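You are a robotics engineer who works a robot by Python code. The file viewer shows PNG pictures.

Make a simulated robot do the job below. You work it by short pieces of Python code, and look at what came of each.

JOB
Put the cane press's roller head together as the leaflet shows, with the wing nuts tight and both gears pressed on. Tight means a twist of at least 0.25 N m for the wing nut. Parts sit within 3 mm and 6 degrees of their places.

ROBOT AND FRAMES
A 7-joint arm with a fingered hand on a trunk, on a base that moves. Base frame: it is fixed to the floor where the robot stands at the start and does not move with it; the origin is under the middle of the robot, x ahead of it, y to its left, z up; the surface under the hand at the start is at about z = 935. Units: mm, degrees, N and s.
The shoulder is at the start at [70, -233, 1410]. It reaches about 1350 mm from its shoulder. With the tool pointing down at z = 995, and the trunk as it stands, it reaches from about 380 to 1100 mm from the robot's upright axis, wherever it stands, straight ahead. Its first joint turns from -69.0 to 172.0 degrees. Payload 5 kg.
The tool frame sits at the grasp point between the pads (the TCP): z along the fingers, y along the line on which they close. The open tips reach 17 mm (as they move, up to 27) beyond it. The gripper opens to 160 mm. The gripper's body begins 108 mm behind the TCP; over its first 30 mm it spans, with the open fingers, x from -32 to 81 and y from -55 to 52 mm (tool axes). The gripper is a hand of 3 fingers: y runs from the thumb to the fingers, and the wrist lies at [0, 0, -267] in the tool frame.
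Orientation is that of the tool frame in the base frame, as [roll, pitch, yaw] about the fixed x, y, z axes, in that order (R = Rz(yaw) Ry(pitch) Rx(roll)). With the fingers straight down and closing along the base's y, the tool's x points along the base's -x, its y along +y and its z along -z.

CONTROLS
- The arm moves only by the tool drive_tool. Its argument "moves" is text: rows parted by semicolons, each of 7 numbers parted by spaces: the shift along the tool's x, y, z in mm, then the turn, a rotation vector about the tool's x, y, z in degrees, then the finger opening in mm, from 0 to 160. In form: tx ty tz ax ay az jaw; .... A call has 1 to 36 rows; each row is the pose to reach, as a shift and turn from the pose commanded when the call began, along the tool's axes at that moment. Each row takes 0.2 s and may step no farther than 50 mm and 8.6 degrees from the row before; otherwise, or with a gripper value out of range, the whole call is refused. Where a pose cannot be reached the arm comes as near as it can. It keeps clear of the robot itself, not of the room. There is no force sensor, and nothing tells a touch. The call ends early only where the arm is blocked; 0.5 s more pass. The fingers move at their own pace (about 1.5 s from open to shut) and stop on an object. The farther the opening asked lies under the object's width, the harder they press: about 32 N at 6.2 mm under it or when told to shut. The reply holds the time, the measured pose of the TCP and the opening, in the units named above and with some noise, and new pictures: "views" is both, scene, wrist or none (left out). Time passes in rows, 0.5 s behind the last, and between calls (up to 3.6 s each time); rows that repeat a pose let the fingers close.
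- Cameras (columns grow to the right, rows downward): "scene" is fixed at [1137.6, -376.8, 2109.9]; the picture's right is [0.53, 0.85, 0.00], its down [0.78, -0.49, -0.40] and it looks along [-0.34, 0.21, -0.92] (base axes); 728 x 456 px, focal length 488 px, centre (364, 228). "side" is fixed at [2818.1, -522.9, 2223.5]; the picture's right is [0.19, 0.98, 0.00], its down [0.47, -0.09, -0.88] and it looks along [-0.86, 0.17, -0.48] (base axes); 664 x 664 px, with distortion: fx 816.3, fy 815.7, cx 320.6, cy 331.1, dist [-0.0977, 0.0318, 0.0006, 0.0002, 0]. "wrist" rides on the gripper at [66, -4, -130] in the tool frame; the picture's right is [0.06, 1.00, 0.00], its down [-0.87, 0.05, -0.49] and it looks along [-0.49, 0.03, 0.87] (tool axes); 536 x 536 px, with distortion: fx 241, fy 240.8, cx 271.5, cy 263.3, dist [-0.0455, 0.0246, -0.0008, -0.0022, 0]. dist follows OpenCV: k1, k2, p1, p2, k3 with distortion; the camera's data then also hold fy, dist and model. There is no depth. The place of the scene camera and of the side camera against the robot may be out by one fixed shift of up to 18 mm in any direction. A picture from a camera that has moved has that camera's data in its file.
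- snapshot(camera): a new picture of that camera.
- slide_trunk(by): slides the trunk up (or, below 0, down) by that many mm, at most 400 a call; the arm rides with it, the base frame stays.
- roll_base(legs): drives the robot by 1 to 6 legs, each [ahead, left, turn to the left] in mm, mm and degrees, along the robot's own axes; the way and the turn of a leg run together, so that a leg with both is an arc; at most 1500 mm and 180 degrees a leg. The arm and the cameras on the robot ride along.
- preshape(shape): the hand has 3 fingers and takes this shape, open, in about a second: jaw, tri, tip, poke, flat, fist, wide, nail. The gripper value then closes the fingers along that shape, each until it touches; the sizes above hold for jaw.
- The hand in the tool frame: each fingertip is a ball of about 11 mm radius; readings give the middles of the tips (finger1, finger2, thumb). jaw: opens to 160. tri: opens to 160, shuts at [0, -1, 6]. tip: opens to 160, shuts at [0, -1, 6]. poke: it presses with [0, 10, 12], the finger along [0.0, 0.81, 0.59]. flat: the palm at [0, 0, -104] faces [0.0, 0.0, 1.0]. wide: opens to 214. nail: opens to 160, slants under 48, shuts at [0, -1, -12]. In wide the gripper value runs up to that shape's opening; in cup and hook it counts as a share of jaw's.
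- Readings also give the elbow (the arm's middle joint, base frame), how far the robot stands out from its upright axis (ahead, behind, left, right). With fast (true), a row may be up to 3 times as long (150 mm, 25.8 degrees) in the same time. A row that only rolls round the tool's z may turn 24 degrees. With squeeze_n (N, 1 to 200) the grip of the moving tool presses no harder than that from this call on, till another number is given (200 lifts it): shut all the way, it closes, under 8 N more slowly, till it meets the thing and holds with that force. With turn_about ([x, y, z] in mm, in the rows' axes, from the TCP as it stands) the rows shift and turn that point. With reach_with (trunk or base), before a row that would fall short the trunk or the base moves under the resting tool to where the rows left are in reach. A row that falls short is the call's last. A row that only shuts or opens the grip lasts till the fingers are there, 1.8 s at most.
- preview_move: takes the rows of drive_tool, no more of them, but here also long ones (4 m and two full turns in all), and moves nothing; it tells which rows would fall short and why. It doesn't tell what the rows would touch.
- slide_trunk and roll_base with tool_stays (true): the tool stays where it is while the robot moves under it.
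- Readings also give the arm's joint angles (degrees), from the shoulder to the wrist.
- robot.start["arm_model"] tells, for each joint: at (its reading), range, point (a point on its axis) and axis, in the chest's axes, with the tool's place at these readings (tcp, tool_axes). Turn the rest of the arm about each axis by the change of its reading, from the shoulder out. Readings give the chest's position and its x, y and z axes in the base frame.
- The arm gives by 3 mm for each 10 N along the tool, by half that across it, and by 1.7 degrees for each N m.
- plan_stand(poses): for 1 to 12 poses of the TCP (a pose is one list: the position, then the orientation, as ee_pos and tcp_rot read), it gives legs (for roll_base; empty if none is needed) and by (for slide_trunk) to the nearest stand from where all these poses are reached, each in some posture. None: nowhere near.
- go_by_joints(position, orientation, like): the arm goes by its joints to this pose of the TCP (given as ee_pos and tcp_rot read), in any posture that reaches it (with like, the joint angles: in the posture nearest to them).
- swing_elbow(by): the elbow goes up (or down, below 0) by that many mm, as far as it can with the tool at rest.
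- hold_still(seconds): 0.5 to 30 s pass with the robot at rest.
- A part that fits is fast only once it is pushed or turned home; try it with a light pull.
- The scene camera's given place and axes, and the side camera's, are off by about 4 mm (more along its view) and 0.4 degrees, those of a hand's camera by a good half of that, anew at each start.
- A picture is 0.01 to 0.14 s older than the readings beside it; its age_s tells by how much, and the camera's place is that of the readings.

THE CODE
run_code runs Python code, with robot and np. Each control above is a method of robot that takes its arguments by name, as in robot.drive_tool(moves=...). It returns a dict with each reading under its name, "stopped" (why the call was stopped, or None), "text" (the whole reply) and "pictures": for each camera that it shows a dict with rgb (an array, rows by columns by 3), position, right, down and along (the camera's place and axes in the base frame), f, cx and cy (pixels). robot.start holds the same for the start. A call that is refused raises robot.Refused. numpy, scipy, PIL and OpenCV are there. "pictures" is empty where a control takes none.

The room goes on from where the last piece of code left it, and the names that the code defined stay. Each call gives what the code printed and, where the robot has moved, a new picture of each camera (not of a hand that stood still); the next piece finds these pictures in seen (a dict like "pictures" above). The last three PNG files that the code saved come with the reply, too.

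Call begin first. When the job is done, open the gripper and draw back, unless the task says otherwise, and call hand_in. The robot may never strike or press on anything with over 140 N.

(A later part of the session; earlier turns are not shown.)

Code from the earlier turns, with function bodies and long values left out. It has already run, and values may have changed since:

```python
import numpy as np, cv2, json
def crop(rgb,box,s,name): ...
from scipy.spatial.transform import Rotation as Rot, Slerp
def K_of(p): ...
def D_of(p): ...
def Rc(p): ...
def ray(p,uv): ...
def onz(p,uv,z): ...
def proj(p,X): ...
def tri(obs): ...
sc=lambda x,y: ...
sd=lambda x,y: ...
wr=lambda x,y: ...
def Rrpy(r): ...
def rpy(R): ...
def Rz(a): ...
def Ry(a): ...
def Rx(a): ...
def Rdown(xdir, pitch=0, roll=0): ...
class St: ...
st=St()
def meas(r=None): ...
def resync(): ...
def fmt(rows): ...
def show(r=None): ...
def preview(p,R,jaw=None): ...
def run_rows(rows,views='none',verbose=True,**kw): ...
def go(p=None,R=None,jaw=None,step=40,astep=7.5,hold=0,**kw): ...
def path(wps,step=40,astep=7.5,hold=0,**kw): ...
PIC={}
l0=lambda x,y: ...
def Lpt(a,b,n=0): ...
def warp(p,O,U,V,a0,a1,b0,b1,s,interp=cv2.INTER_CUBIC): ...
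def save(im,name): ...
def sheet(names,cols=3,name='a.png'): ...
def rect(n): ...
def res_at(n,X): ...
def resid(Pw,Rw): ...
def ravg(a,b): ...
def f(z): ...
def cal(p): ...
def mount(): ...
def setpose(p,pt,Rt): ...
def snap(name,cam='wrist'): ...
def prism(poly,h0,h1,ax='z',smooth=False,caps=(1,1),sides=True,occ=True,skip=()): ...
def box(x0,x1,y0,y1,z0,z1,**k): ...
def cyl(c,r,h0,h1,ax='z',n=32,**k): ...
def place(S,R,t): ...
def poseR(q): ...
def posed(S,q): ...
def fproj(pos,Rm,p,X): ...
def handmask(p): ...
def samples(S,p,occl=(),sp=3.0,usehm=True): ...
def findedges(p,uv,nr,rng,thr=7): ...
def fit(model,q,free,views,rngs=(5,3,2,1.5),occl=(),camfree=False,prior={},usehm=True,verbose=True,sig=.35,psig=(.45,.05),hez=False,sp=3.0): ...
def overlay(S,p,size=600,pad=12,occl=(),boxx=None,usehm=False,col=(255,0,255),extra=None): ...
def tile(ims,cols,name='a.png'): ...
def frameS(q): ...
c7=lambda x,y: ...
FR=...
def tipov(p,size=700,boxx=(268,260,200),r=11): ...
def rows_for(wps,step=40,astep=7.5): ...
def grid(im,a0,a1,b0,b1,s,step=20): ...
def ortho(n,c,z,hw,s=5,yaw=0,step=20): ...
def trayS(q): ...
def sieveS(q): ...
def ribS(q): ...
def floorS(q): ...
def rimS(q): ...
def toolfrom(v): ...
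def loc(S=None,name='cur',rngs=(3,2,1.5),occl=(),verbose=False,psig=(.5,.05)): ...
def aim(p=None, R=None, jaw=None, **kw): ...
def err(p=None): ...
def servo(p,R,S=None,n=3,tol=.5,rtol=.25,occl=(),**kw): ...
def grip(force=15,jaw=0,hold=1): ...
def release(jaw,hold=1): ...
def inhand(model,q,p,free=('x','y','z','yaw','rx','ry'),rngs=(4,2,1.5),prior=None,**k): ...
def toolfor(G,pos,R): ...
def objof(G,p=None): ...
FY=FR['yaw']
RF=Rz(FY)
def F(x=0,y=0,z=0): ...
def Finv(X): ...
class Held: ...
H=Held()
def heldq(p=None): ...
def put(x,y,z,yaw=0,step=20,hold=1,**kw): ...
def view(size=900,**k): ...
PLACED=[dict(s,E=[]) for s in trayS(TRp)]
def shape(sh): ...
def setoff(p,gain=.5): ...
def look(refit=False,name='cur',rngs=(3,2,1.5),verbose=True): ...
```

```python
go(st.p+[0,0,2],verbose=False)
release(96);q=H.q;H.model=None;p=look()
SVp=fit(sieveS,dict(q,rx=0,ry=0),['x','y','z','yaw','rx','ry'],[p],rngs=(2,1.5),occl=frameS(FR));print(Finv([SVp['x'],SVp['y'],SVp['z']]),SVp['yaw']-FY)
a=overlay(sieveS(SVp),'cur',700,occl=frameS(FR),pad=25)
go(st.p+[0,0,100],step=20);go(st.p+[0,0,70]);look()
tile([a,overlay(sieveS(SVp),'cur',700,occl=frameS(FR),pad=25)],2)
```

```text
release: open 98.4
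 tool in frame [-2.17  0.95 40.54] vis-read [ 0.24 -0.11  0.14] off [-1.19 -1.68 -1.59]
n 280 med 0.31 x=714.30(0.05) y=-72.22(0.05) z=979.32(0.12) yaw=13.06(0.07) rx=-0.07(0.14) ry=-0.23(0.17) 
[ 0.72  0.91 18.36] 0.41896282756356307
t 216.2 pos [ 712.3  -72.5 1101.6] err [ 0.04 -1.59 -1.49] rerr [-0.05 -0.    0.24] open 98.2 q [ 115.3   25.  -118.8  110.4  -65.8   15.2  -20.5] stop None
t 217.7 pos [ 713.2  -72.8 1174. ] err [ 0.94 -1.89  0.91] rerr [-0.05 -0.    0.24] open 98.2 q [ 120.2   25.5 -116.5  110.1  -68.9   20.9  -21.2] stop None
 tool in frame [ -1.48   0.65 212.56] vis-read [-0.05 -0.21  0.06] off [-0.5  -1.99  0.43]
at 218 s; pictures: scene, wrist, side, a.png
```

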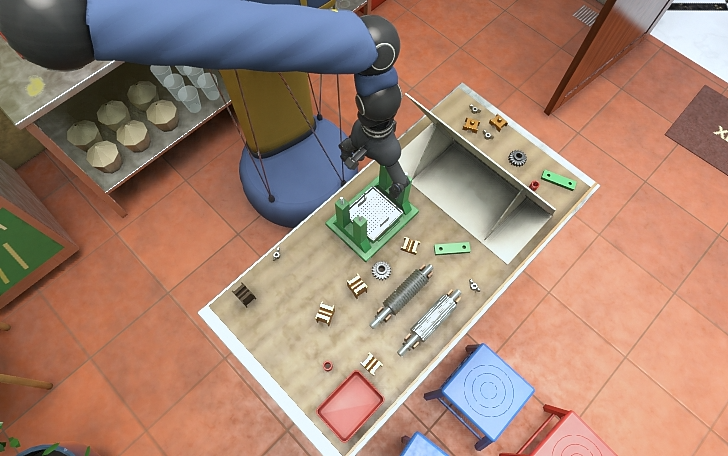

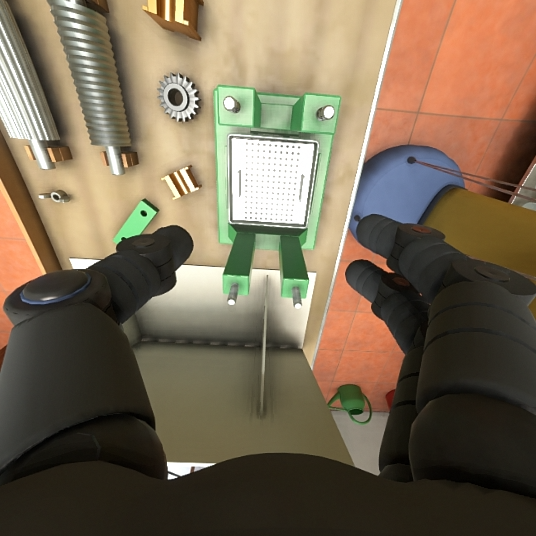

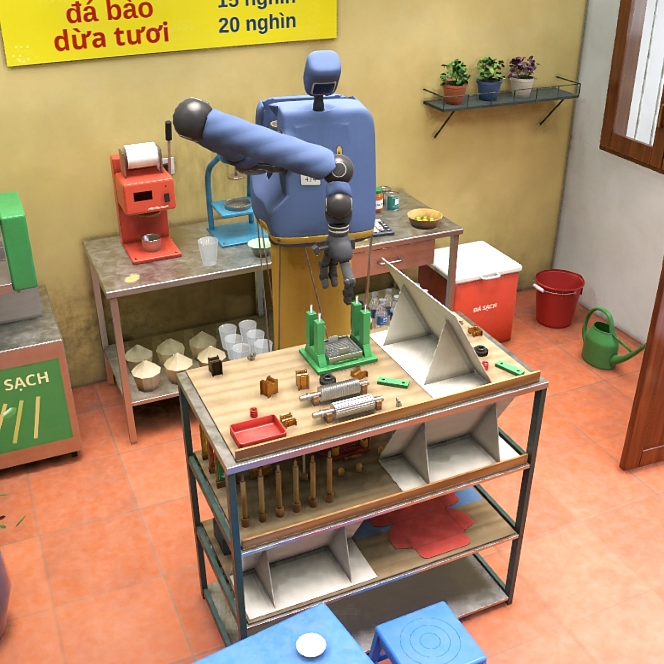

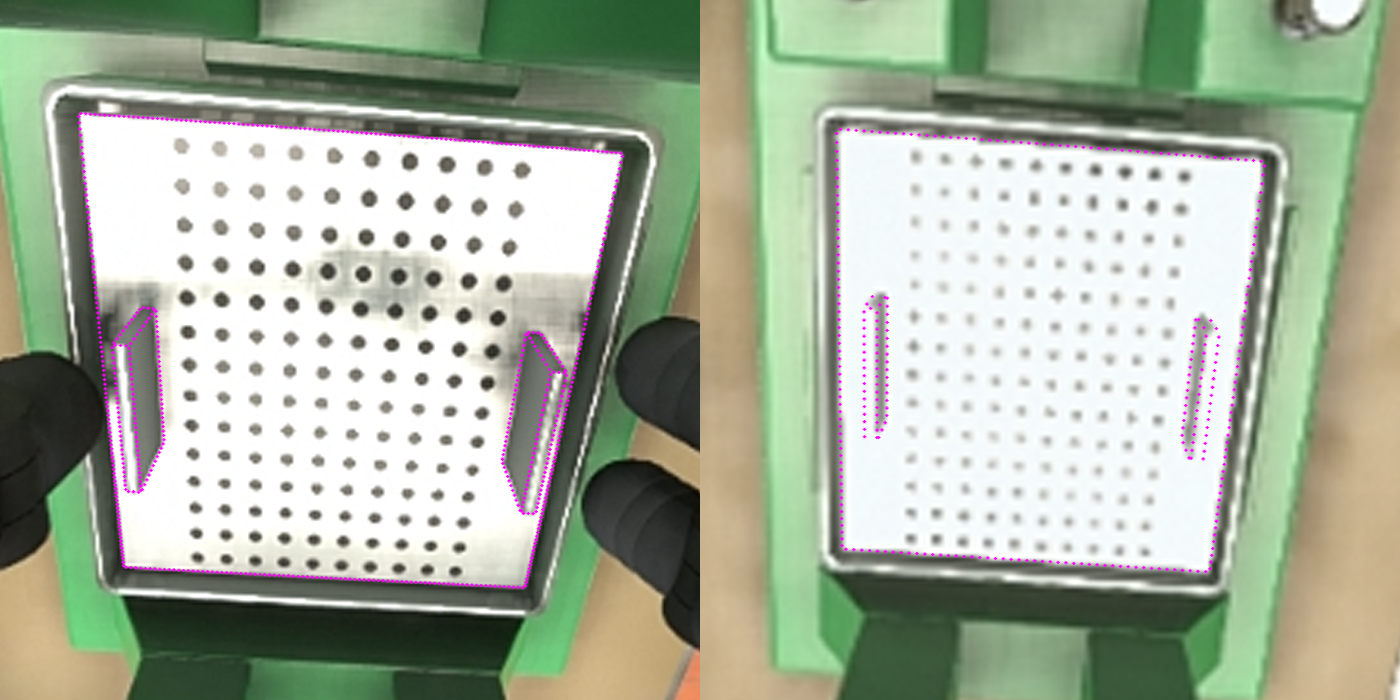

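```python
ZT=947.
PLACED+= [dict(s,E=[]) for s in sieveS(SVp)]
def wire(P,closed=False):
    P=np.array(P,float);n=len(P);return dict(V=P,E=[(i,(i+1)%n) for i in range(n if closed else n-1)],smooth=False,n=0,occ=False)
def solid(s): return dict(s,E=[],smooth=False)
def blockS(q):
    a,b,f,t,h,r=q['a'],q['b'],q['f'],q['t'],q['h'],q['r'];gt,gb=q['gt'],q['gb'];S=[]
    S.append(solid(box(-r,r,-b,b,r*gb,h-r*gt)))
    for s_ in(-1,1):
        S.append(solid(box(*sorted([s_*r,s_*a]),-b,b,0,h)))
        for e in(-1,1):
            S.append(solid(box(*sorted([s_*a,s_*f]),*sorted([e*b,e*(b-t)]),0,h)))
            S+= [wire([(s_*f,e*b,0),(s_*f,e*b,h)]),wire([(s_*f,e*(b-t),0),(s_*f,e*(b-t),h)])]
        for z,g in((h,gt),(0,gb)):
            if z==0 and not q.get('bot',1): continue
            x0=r if g else 0
            S.append(wire([(s_*x,y,z) for x,y in[(x0,-b),(f,-b),(f,-b+t),(a,-b+t),(a,b-t),(f,b-t),(f,b),(x0,b)]],closed=bool(g)))
    w=np.linspace(0,np.pi,7)
    for e in(-1,1):
        if gt: S.append(wire(np.c_[r*np.cos(w),np.full(7,e*b),h-r*np.sin(w)]))
    if q.get('pr'): S.append(cyl((0,0),q['pr'],h,h+q['ph'],n=16,caps=(0,1)))
    return posed(S,q)
BD=dict(a=16,b=16,f=20.5,t=3,r=8.3,z=ZT,bot=0)
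B3=dict(BD,x=834,y=-36,yaw=37,h=20,gt=1,gb=0);B4=dict(BD,x=1025,y=-279,yaw=16,h=20,gt=1,gb=0)
B1=dict(BD,x=871,y=-308,yaw=-52,h=45,gt=1,gb=1);B2=dict(BD,x=854,y=-208,yaw=2,h=45,gt=1,gb=1)
Rg=Rdown(217)
path([([834,-60,1176],Rg,52)]);aim([834,-36,1030],Rg,hold=1);p=loc(None,'B3a')
B3=fit(blockS,B3,['x','y','yaw','h','a','b','f','t','r'],['B3a','M2','F4','F3','M1','F9','F1'],rngs=(3,2,1.5),camfree=True,sp=2)
tile([overlay(blockS(B3),v,500,pad=6) for v in fit.views[:6]],3)
B2=fit(blockS,B2,['x','y','yaw','h','a','b','f','t','r'],['M3','T3','M2','F2','F4','F1','F0'],rngs=(3,2,1.5),camfree=True,sp=2)
tile([overlay(blockS(B2),v,500,pad=6) for v in fit.views[:6]],3,'b.png')
```

```text
t 220.0 pos [ 832.6  -62.3 1175.2] err [-1.4 -2.3 -0.8] rerr [-0.12  0.16  0.3 ] open 51.5 q [ 115.8   19.6 -116.5   90.5  -72.7   23.8   31.5] stop None
t 221.9 pos [ 831.8  -35.6 1028.4] err [-2.25 -1.65 -1.17] rerr [-0.04  0.06  0.15] open 51.4 q [ 105.8   17.  -118.8   89.2  -66.3   15.    34.6] stop None
n 711 med 0.18 x=832.17(0.26) y=-34.36(0.26) yaw=38.06(0.13) h=15.93(0.77) a=15.97(0.07) b=15.76(0.06) f=20.94(0.12) t=2.86(0.10) r=8.36(0.05) 
n 1201 med 0.19 x=854.42(0.21) y=-208.63(0.22) yaw=2.68(0.08) h=43.79(0.44) a=15.94(0.04) b=15.74(0.04) f=20.93(0.05) t=2.86(0.07) r=8.45(0.03)
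at 222 s; pictures: scene, wrist, side, a.png, b.png
```

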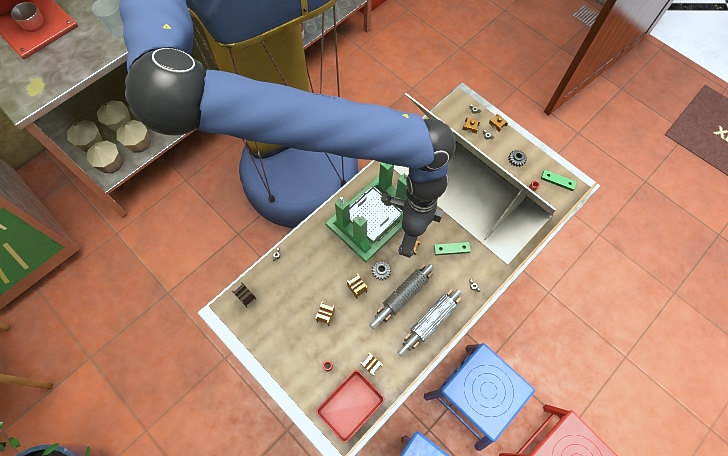

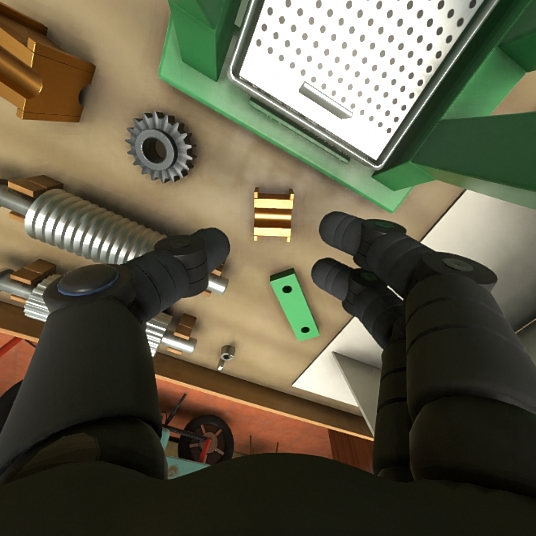

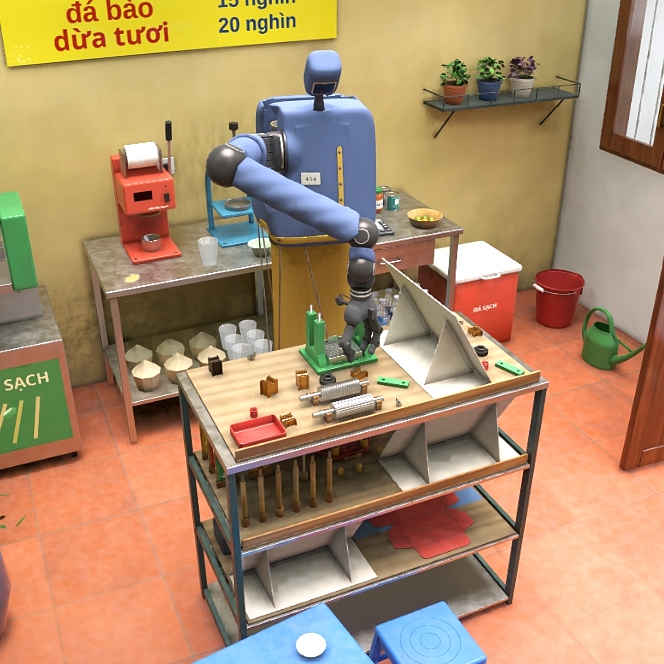

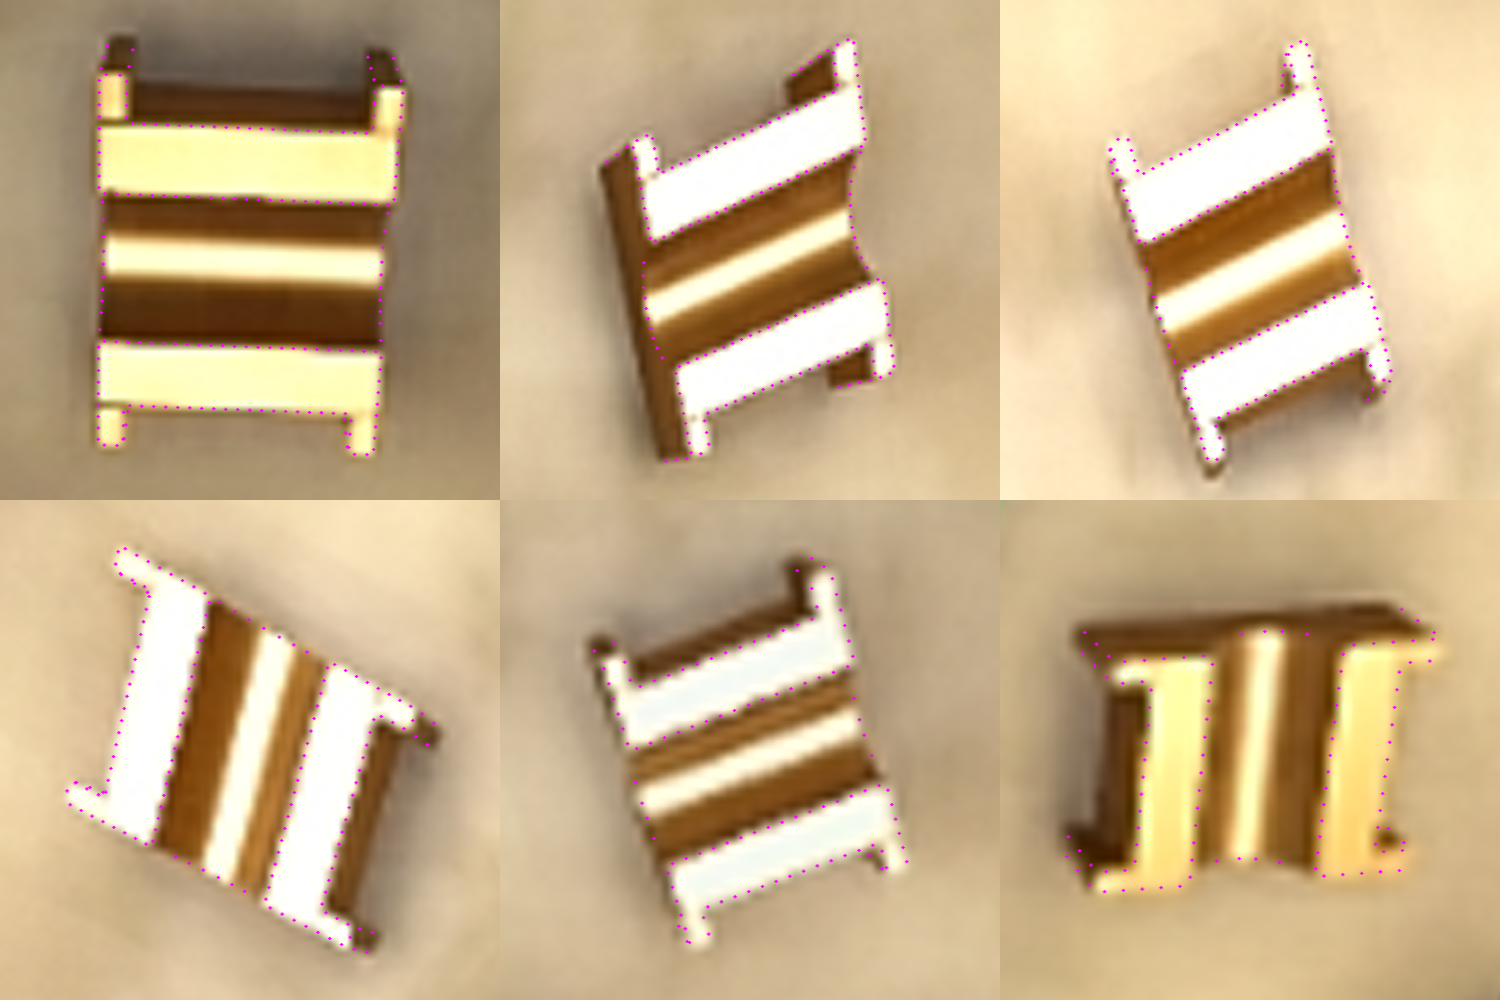

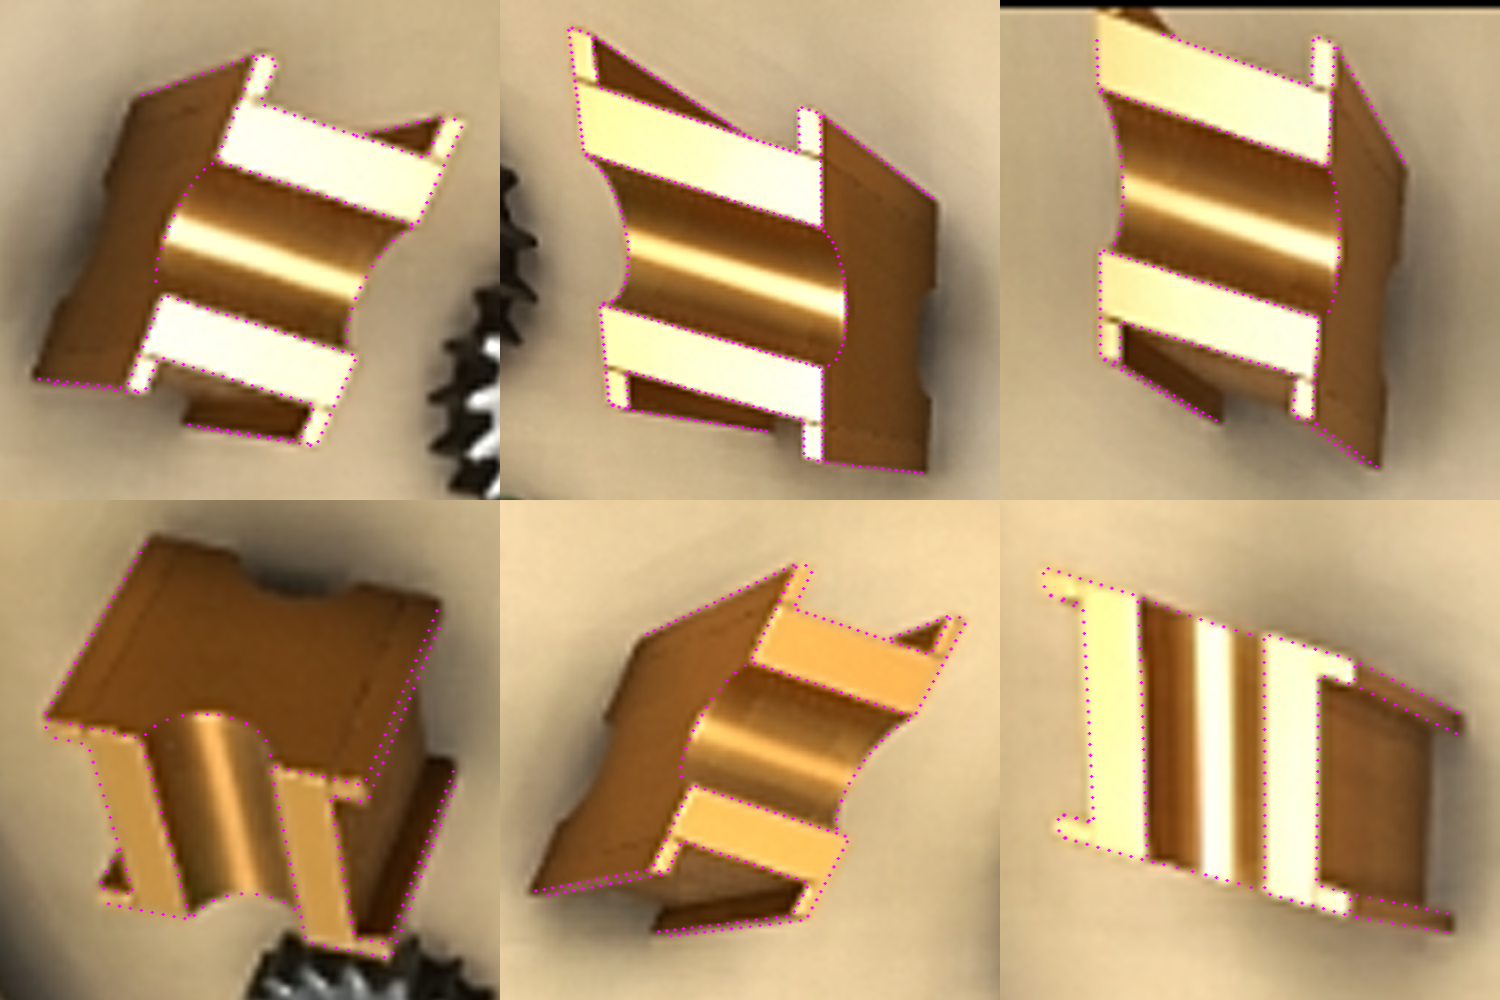

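```python
BD.update(a=16,b=15.8,f=21,t=2.9,r=8.45)
B3.update(BD,h=16);B4.update(BD,h=16);B2.update(BD,h=44);B1.update(BD,h=44)
def pick(model,q,xd,z,open_,force,dy=1.2,dx=0,up=15,free=('x','y','z','yaw','rx','ry'),usehm=True,hover=22,tol=.5):
    Rg=Rdown(xd);pg=np.array([q['x'],q['y'],z])+Rg[:,1]*dy+Rg[:,0]*dx
    servo(pg+[0,0,hover],Rg,model(q),n=1,jaw=open_)
    servo(pg+[0,0,4],Rg,model(q),n=1,step=8)
    servo(pg,Rg,model(q),n=3,step=4,tol=tol,rtol=.6)
    a=overlay(model(q),'cur',600,usehm=True,pad=25)
    grip(force)
    go(st.p+[0,0,up],step=5,verbose=False);p=loc(None)
    q2,G=inhand(model,dict(q,z=q['z']+up),p,free,usehm=usehm);print('G',G[0],'open',st.last['opening'])
    H.model=model;H.dims=q;H.G=G;H.usehm=usehm;H.free=free
    tile([a,overlay(model(q2),'cur',600,usehm=usehm,pad=25)],2)
def loc(S=None,name='cur',rngs=(3,2,1.5),occl=(),verbose=False,psig=(.5,.05)):
    p=snap(name)
    if S is not None:
        fit(lambda q:S,{},[],[p],rngs=rngs,camfree=True,occl=occl,verbose=verbose,psig=psig,sp=2);setpose(p,*toolfrom(fit.views[0]))
    PIC['cur']=p;setoff(p);return p
pick(blockS,B3,180+B3['yaw'],964.5,50,12)
```

```text
err [ 2.31  1.2   0.53 -0.21 -0.05  0.21]
 err [ 0.14 -1.26 -0.59  0.3  -0.3   0.21]
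 err [ 0.02 -0.13  0.63 -0.07  0.07 -0.25]
 err [ 0.06 -0.06  0.66 -0.08  0.07 -0.25]
 err [ 0.41  0.44 -0.26 -0.02  0.09  0.24]
grip: open 26.7 tips [ 15.   23.1   5.5 -14.9  23.7   5.8   0.9 -23.8   3.6] pos err [-0.38 -0.51  0.33]
n 17 med 0.34 x=831.39(1.08) y=-33.92(0.89) z=963.35(1.62) yaw=37.08(2.19) rx=-0.00(1.93) ry=-1.45(1.66) 
G [ 1.47  0.41 16.05] open 11.1
at 229 s; pictures: scene, wrist, side, a.png
```

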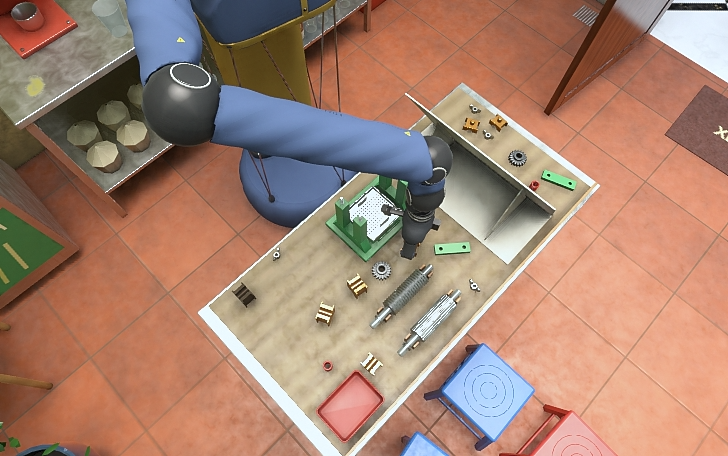

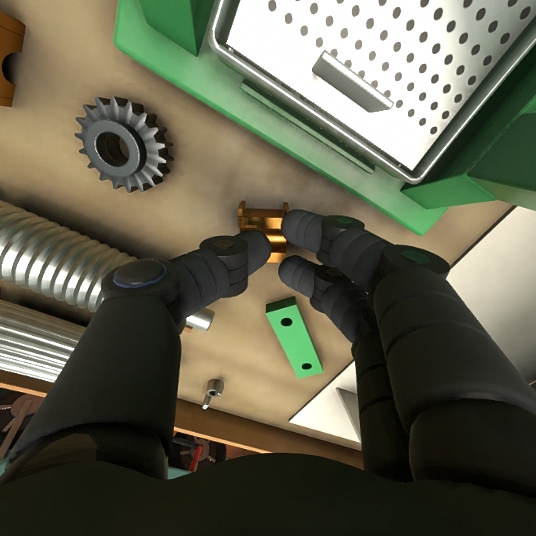

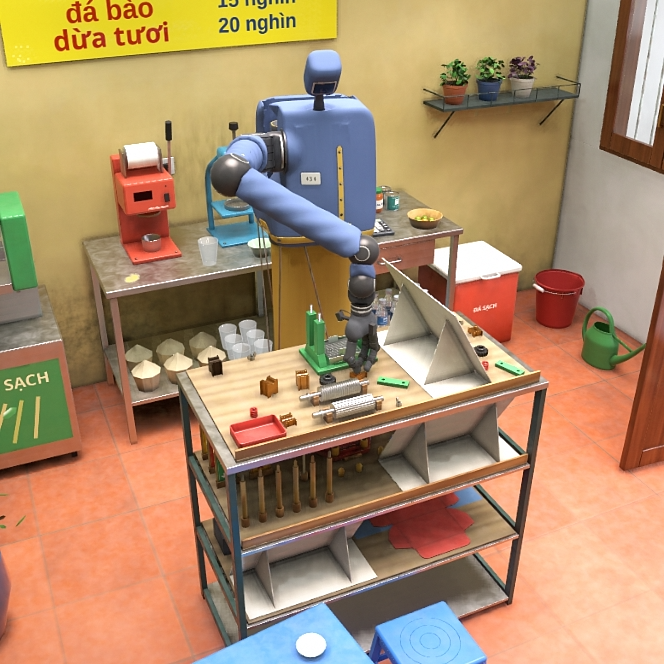

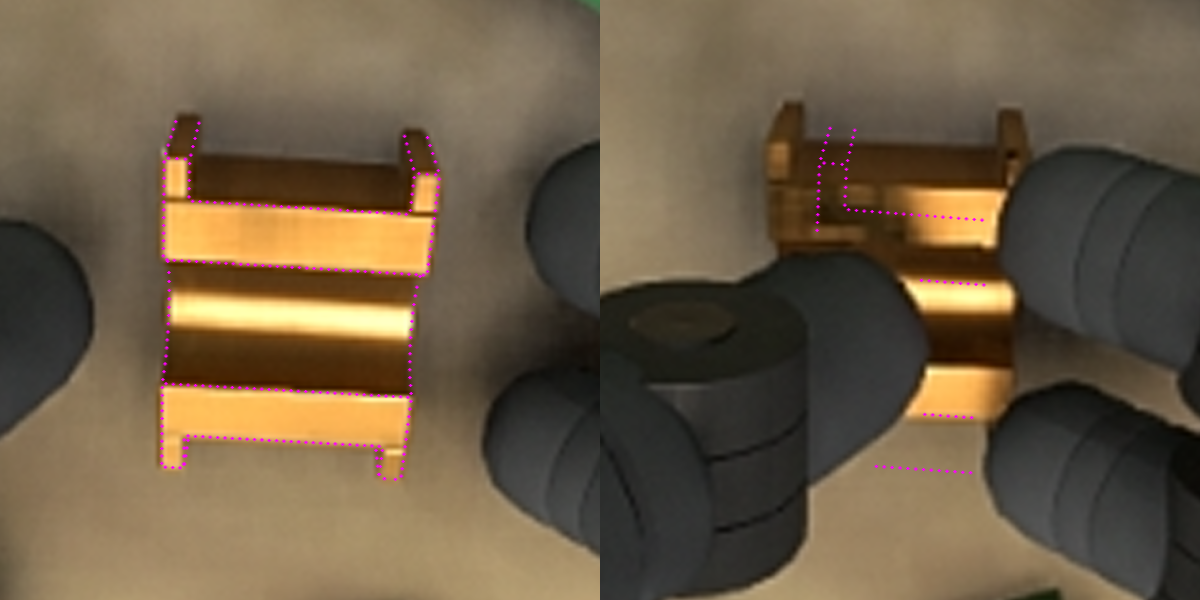

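```python
H.model=None
go(st.p+[0,0,10],verbose=False);release(50);p=loc(None)
def refind(model,q,p,dxy=8,dyaw=12,free=('x','y','yaw'),usehm=True,occl=()):
    # coarse search on edge strength, then refine
    im=cv2.GaussianBlur(np.asarray(p['rgb']).astype(np.float32),(0,0),.8)
    gx=cv2.Sobel(im,cv2.CV_32F,1,0)/8;gy=cv2.Sobel(im,cv2.CV_32F,0,1)/8
    S=model(q);I,J,T=samples(S,p,occl,2.,False);V=np.vstack([s['V'] for s in S]);X=V[I]*(1-T[:,None])+V[J]*T[:,None];E=V[J]-V[I];E/=np.linalg.norm(E,axis=1)[:,None]
    c=np.array([q['x'],q['y'],q['z']]);best=(-1,);o=np.array(p['position']);Rm=Rc(p);hm_=handmask(p) if usehm else np.zeros(im.shape[:2],bool);h,w=hm_.shape
    for a in np.arange(-dyaw,dyaw+.1,2):
        Xr=(X-c)@Rz(a).T+c;tg=fproj(o,Rm,p,Xr+E@Rz(a).T)-fproj(o,Rm,p,Xr);tg/=np.linalg.norm(tg,axis=1)[:,None]
        for dx in np.arange(-dxy,dxy+.1,1.):
            for dy in np.arange(-dxy,dxy+.1,1.):
                ii=np.clip(np.round(fproj(o,Rm,p,Xr+[dx,dy,0])).astype(int),0,[w-1,h-1])
                g=np.linalg.norm(gx[ii[:,1],ii[:,0]]*tg[:,1:]-gy[ii[:,1],ii[:,0]]*tg[:,:1],axis=1);s_=(np.sqrt(g)*~hm_[ii[:,1],ii[:,0]]).mean()
                if s_>best[0]: best=(s_,dx,dy,a)
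    return fit(model,dict(q,x=q['x']+best[1],y=q['y']+best[2],yaw=q['yaw']+best[3]),list(free),[p],rngs=(2,1.5),sp=2,usehm=usehm,occl=occl)
B3=refind(blockS,B3,p)
tile([overlay(blockS(B3),'cur',600,pad=25)],1)
```

```text
release: open 50.9
n 165 med 0.33 x=837.82(0.06) y=-40.33(0.06) yaw=38.68(0.21)
at 231 s; pictures: scene, wrist, side, a.png
```

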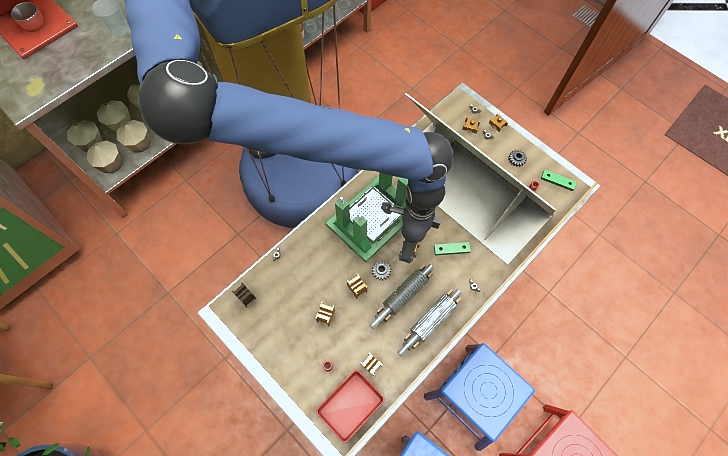

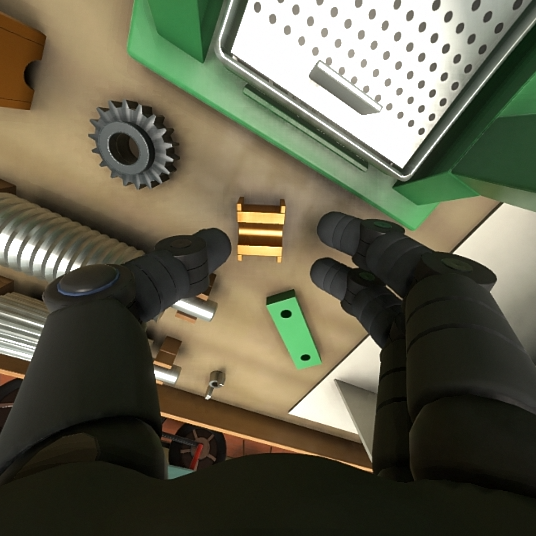

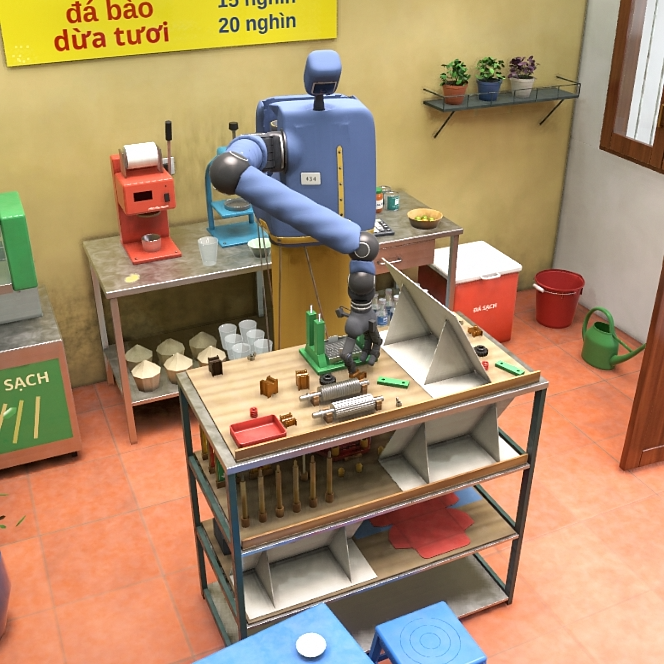

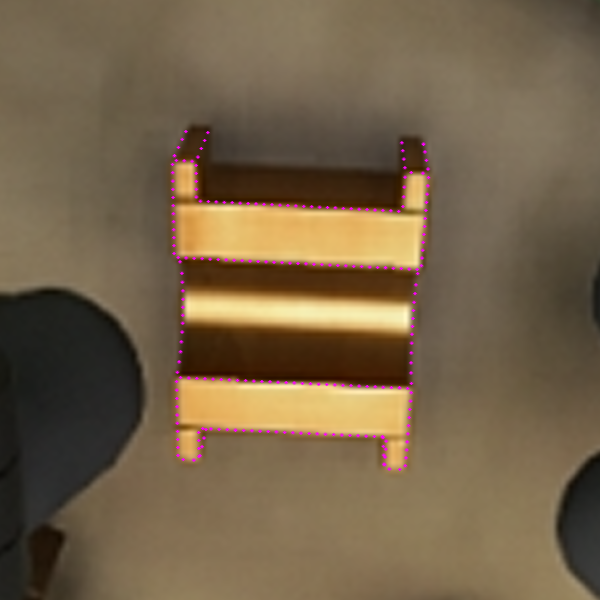

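```python
q=B3;Rg=Rdown(180+q['yaw']);pg=np.array([q['x'],q['y'],963.5])+Rg[:,1]*1.2+Rg[:,0]*-8.5
servo(pg+[0,0,22],Rg,blockS(q),n=1,jaw=48)
servo(pg+[0,0,4],Rg,blockS(q),n=1,step=8)
servo(pg,Rg,blockS(q),n=2,step=4,tol=.5,rtol=.6);print(st.off,st.last['fingertips'])
a=overlay(blockS(q),'cur',600,usehm=True,pad=25)
grip(8);p=snap('tmp')
tile([a,overlay(blockS(q),p,600,usehm=True,pad=25)],2)
```

```text
err [-0.08 -0.06  0.73  0.01  0.08 -0.4 ]
 err [-0.09 -0.89 -1.16 -0.    0.26  0.12]
 err [ 0.02 -0.17  0.86  0.14 -0.5   0.1 ]
 err [-0.54  0.42 -0.85 -0.15 -0.1   0.14]
[-0.5  -2.28 -1.31] [[14.7, 34.2, 5.8], [-14.4, 34.2, 5.6], [-0.3, -36.2, 5.4]]
grip: open 27.9 tips [ 14.3  22.6   5.4 -15.   22.8   6.1   0.  -26.3   3.9] pos err [-0.56 -1.72 -1.76]
at 236 s; pictures: scene, wrist, side, a.png
```

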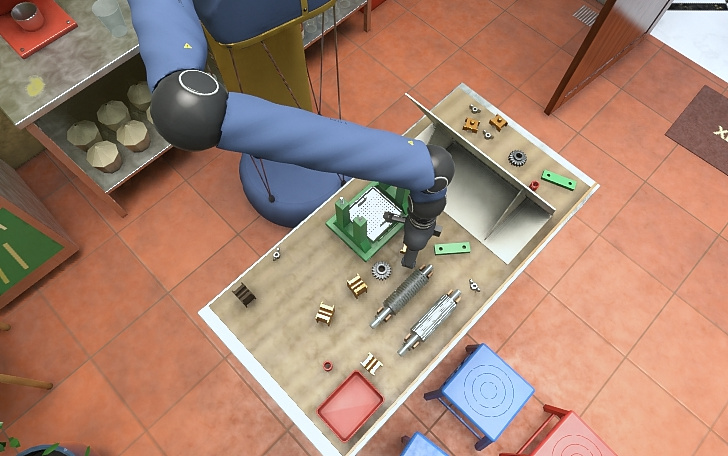

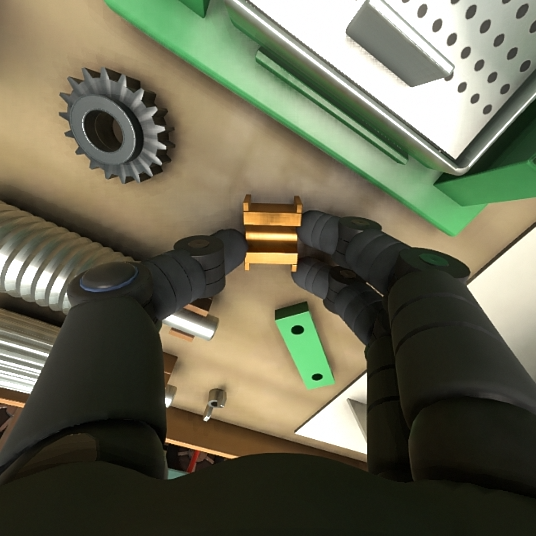

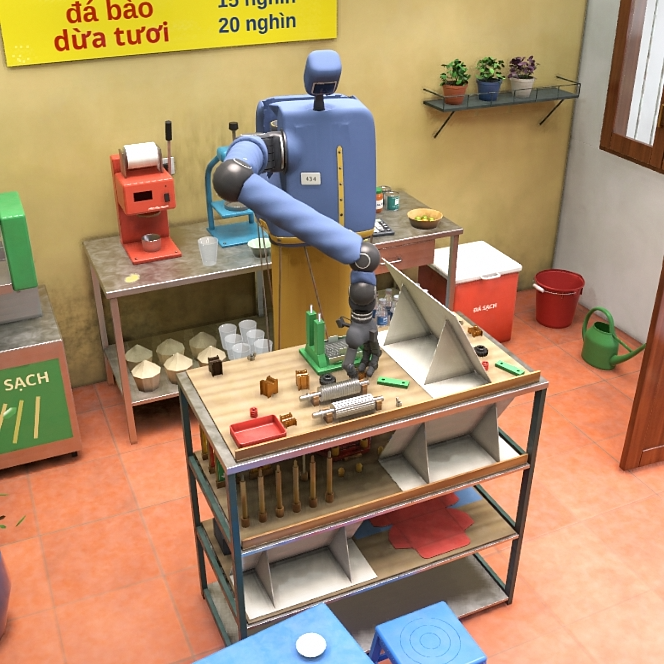

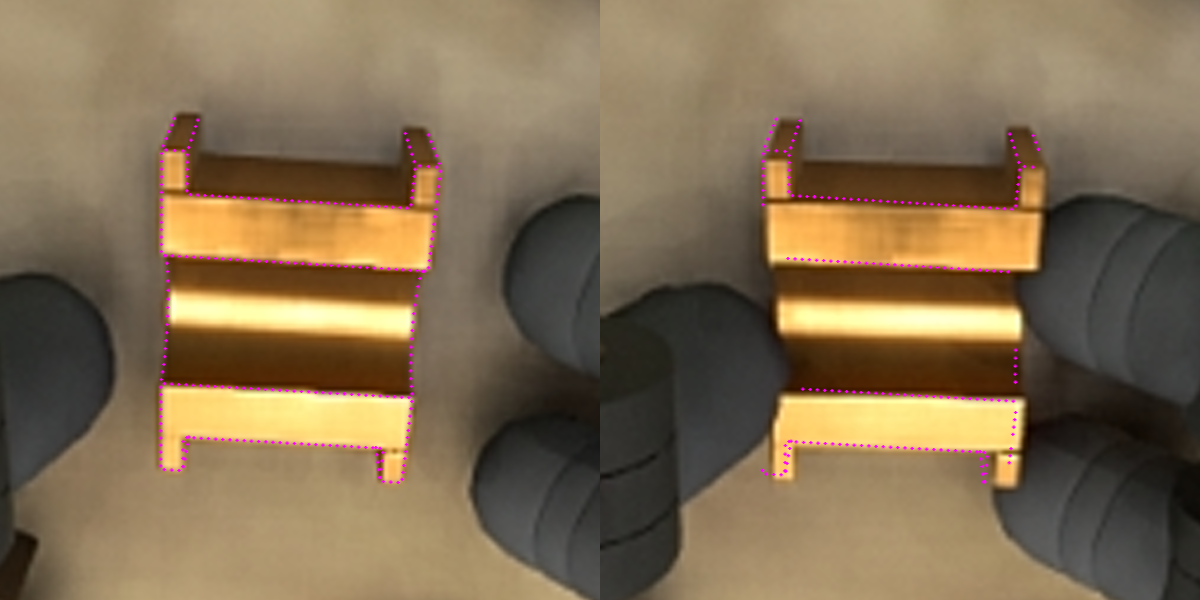

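```python
go(st.p+[0,0,20],step=4,verbose=False);p=loc(None);print(st.last['opening'],st.last['fingertips'])
q2,G=inhand(blockS,dict(B3,z=ZT+20,yaw=B3['yaw']+1.5,bot=1),p,usehm=False,sp=1.5);print(G[0])
H.model=blockS;H.dims=dict(B3,bot=1);H.G=G;H.usehm=False
tile([overlay(blockS(q2),p,700,pad=15)],1)
```

```text
0.0 [[15.3, 6.1, 6.1], [-15.5, 6.9, 6.6], [0.3, -11.1, 4.1]]
n 112 med 0.41 x=837.93(0.28) y=-40.45(0.22) z=966.99(0.88) yaw=43.94(0.41) rx=-0.52(0.88) ry=-0.04(0.84) 
[ 8.07 -2.51 16.52]
at 238 s; pictures: scene, wrist, side, a.png
```

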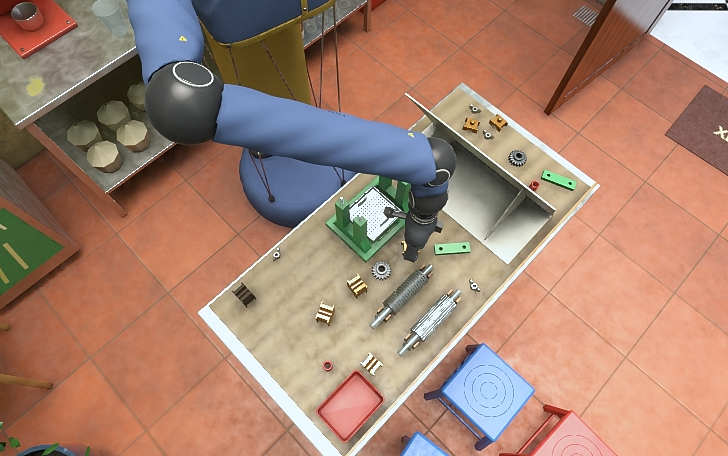

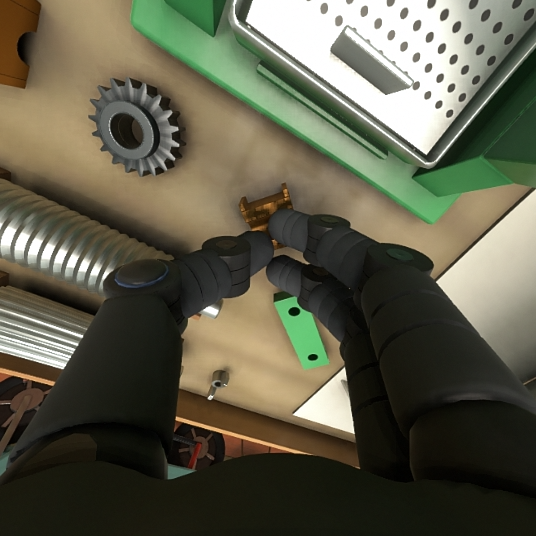

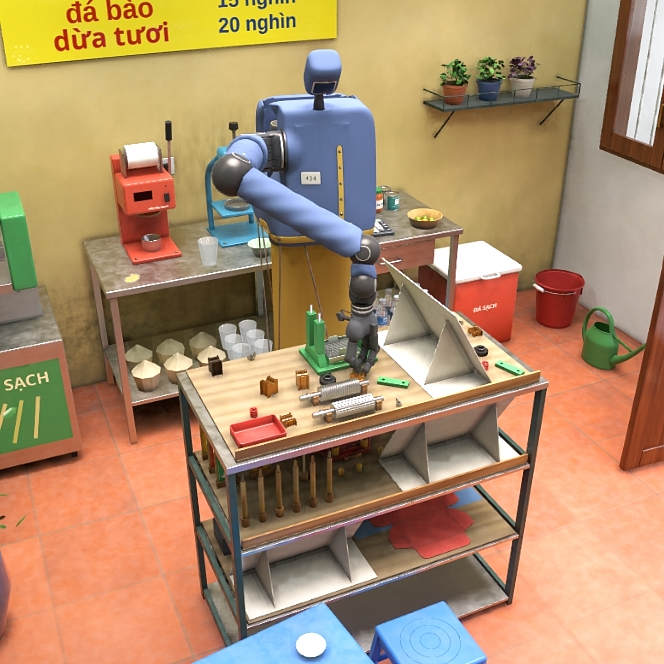

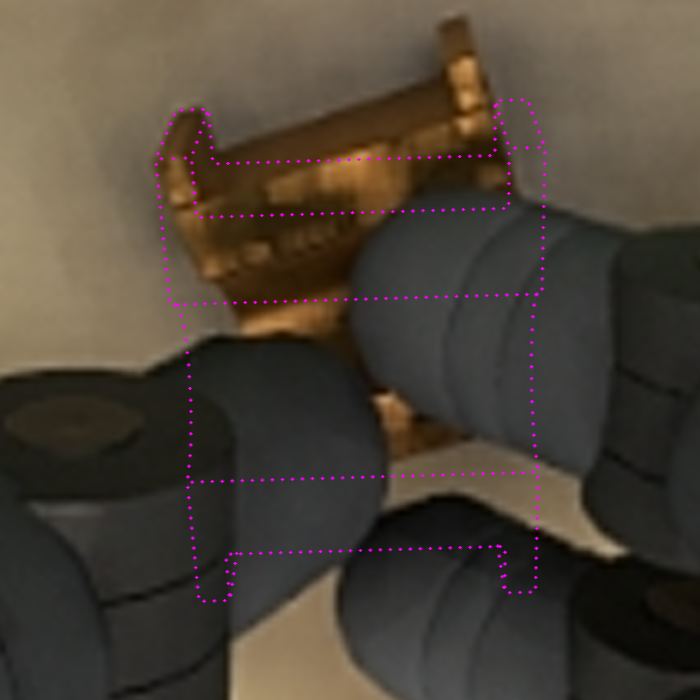

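```python
H.model=None
go(st.p+[0,0,8],verbose=False);release(50);p=loc(None)
B3=refind(blockS,dict(B3,yaw=B3['yaw']+20),p,dyaw=14)
a=overlay(blockS(B3),'cur',600,pad=25)
q=B3;Rg=Rdown(180+q['yaw']);pg=np.array([q['x'],q['y'],963.5])+Rg[:,1]*1.5+Rg[:,0]*-4
servo(pg+[0,0,24],Rg,blockS(q),n=1,jaw=46)
servo(pg+[0,0,4],Rg,blockS(q),n=2,step=8)
for i in range(7):
    go(st.p+[0,0,-1.5],verbose=False,hold=1);p=snap('cur');fit(lambda _:blockS(q),{},[],[p],rngs=(2,1.5),camfree=True,verbose=False,sp=2);setpose(p,*toolfrom(fit.views[0]))
    print(round(st.p[2],1),p['tool'][0]-st.p,p['tool'][0][2],np.array(st.last['fingertips'])[:,2])
    if (p['tool'][0]-st.p)[2]-st.off[2]>2.2: break
tile([a,overlay(blockS(B3),'cur',600,pad=25)],2)
```

```text
release: open 49.2
n 170 med 0.28 x=834.89(0.06) y=-38.13(0.05) yaw=60.78(0.20) 
 err [-0.04  0.57  1.07 -0.06  0.07  0.01]
 err [ 1.52 -0.18 -0.22 -0.02  0.14 -0.15]
 err [-0.4   0.22 -0.21 -0.02  0.08 -0.12]
966.3 [-2.66 -1.59  0.08] 966.4042778801396 [5.6 6.2 4.7]
964.8 [-2.32 -2.23  0.28] 965.1059336383775 [5.6 6.2 4.7]
963.3 [-2.33 -1.   -0.1 ] 963.2213436527146 [5.6 6.2 4.7]
961.8 [-2.28 -0.61  0.4 ] 962.2231013090511 [5.2 6.2 4.7]
960.3 [-2.38 -0.57  1.72] 962.0396271638416 [6.7 5.8 4.7]
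at 246 s; pictures: scene, wrist, side, a.png
```

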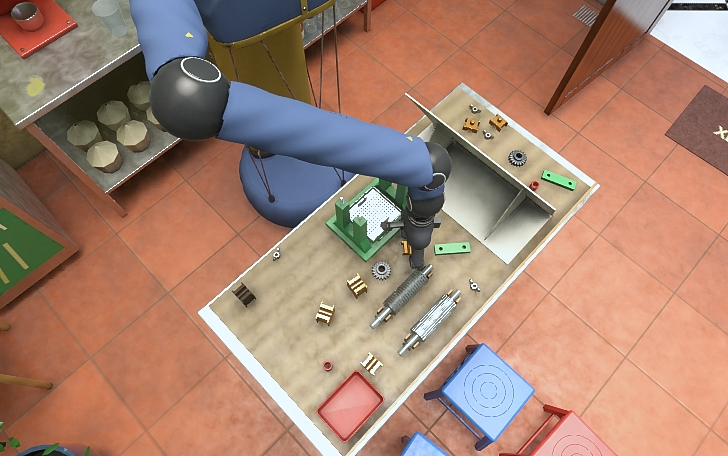

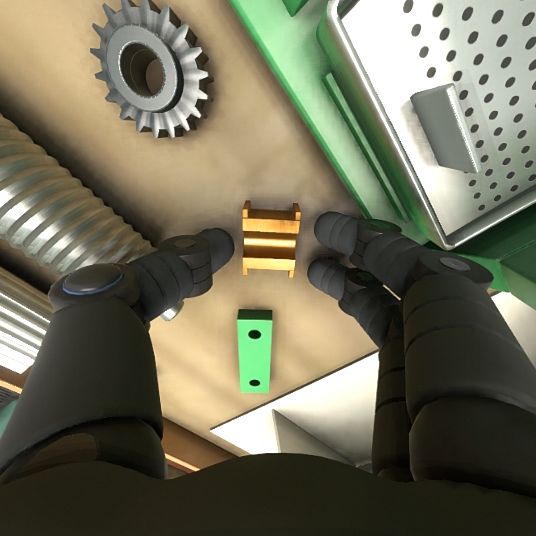

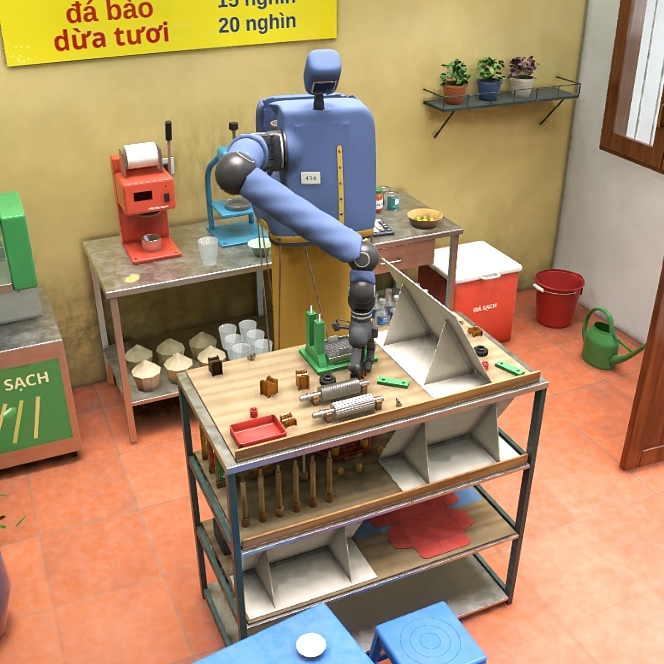

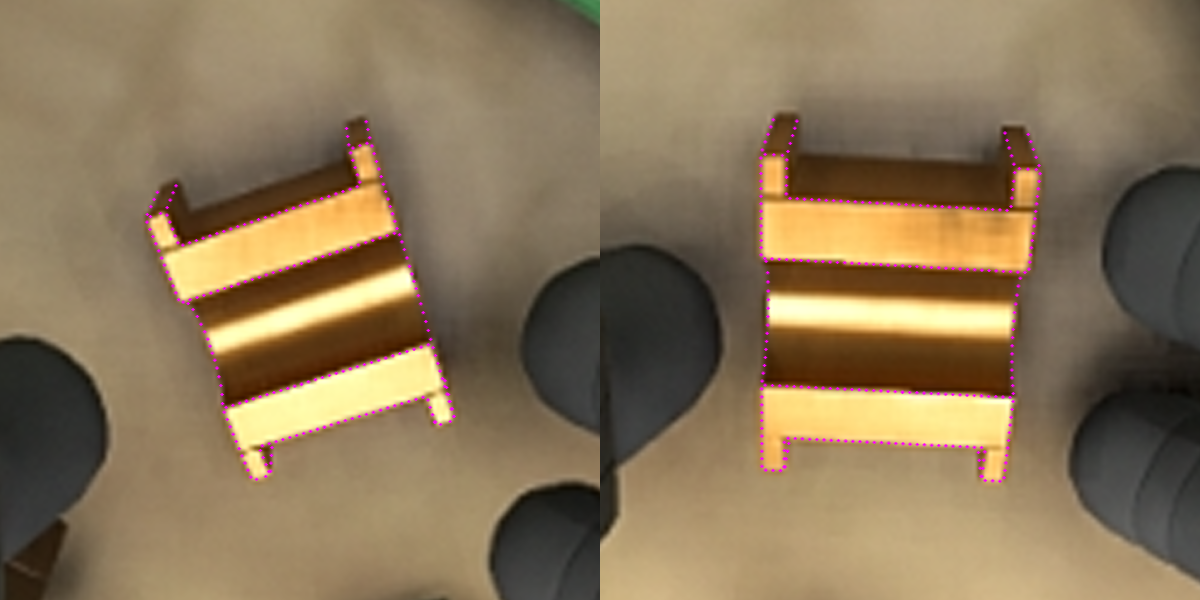

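```python
go(st.p+[0,0,1.5],verbose=False,hold=1);loc(blockS(q));print((PIC['cur']['tool'][0]-[q['x'],q['y'],0])@Rg)
grip(10);p=snap('tmp');a=overlay(blockS(q),p,500,usehm=True,pad=25)
ims=[a]
for dz in(3,3):
    go(st.p+[0,0,dz],step=1,verbose=False,hold=1);p=snap('cur');print(st.last['opening'],np.array(st.last['fingertips']).ravel(),p['tool'][0]);ims.append(overlay(blockS(q),p,500,usehm=True,pad=25))
tile(ims,3)
```

```text
[  -4.75    1.83 -962.36]
grip: open 27.4 tips [ 14.9  24.5   7.4 -14.7  24.4   6.6   0.6 -27.4   5. ] pos err [-0.86 -0.2  -0.32]
27.3 [ 14.5  22.9   6.1 -14.7  24.4   6.6  -0.2 -25.4   5.5] [837.39 -33.83 964.41]
27.3 [ 14.5  22.9   6.1 -14.7  24.4   6.6  -0.2 -25.4   5.5] [836.96 -32.33 966.58]
at 250 s; pictures: scene, wrist, side, a.png
```

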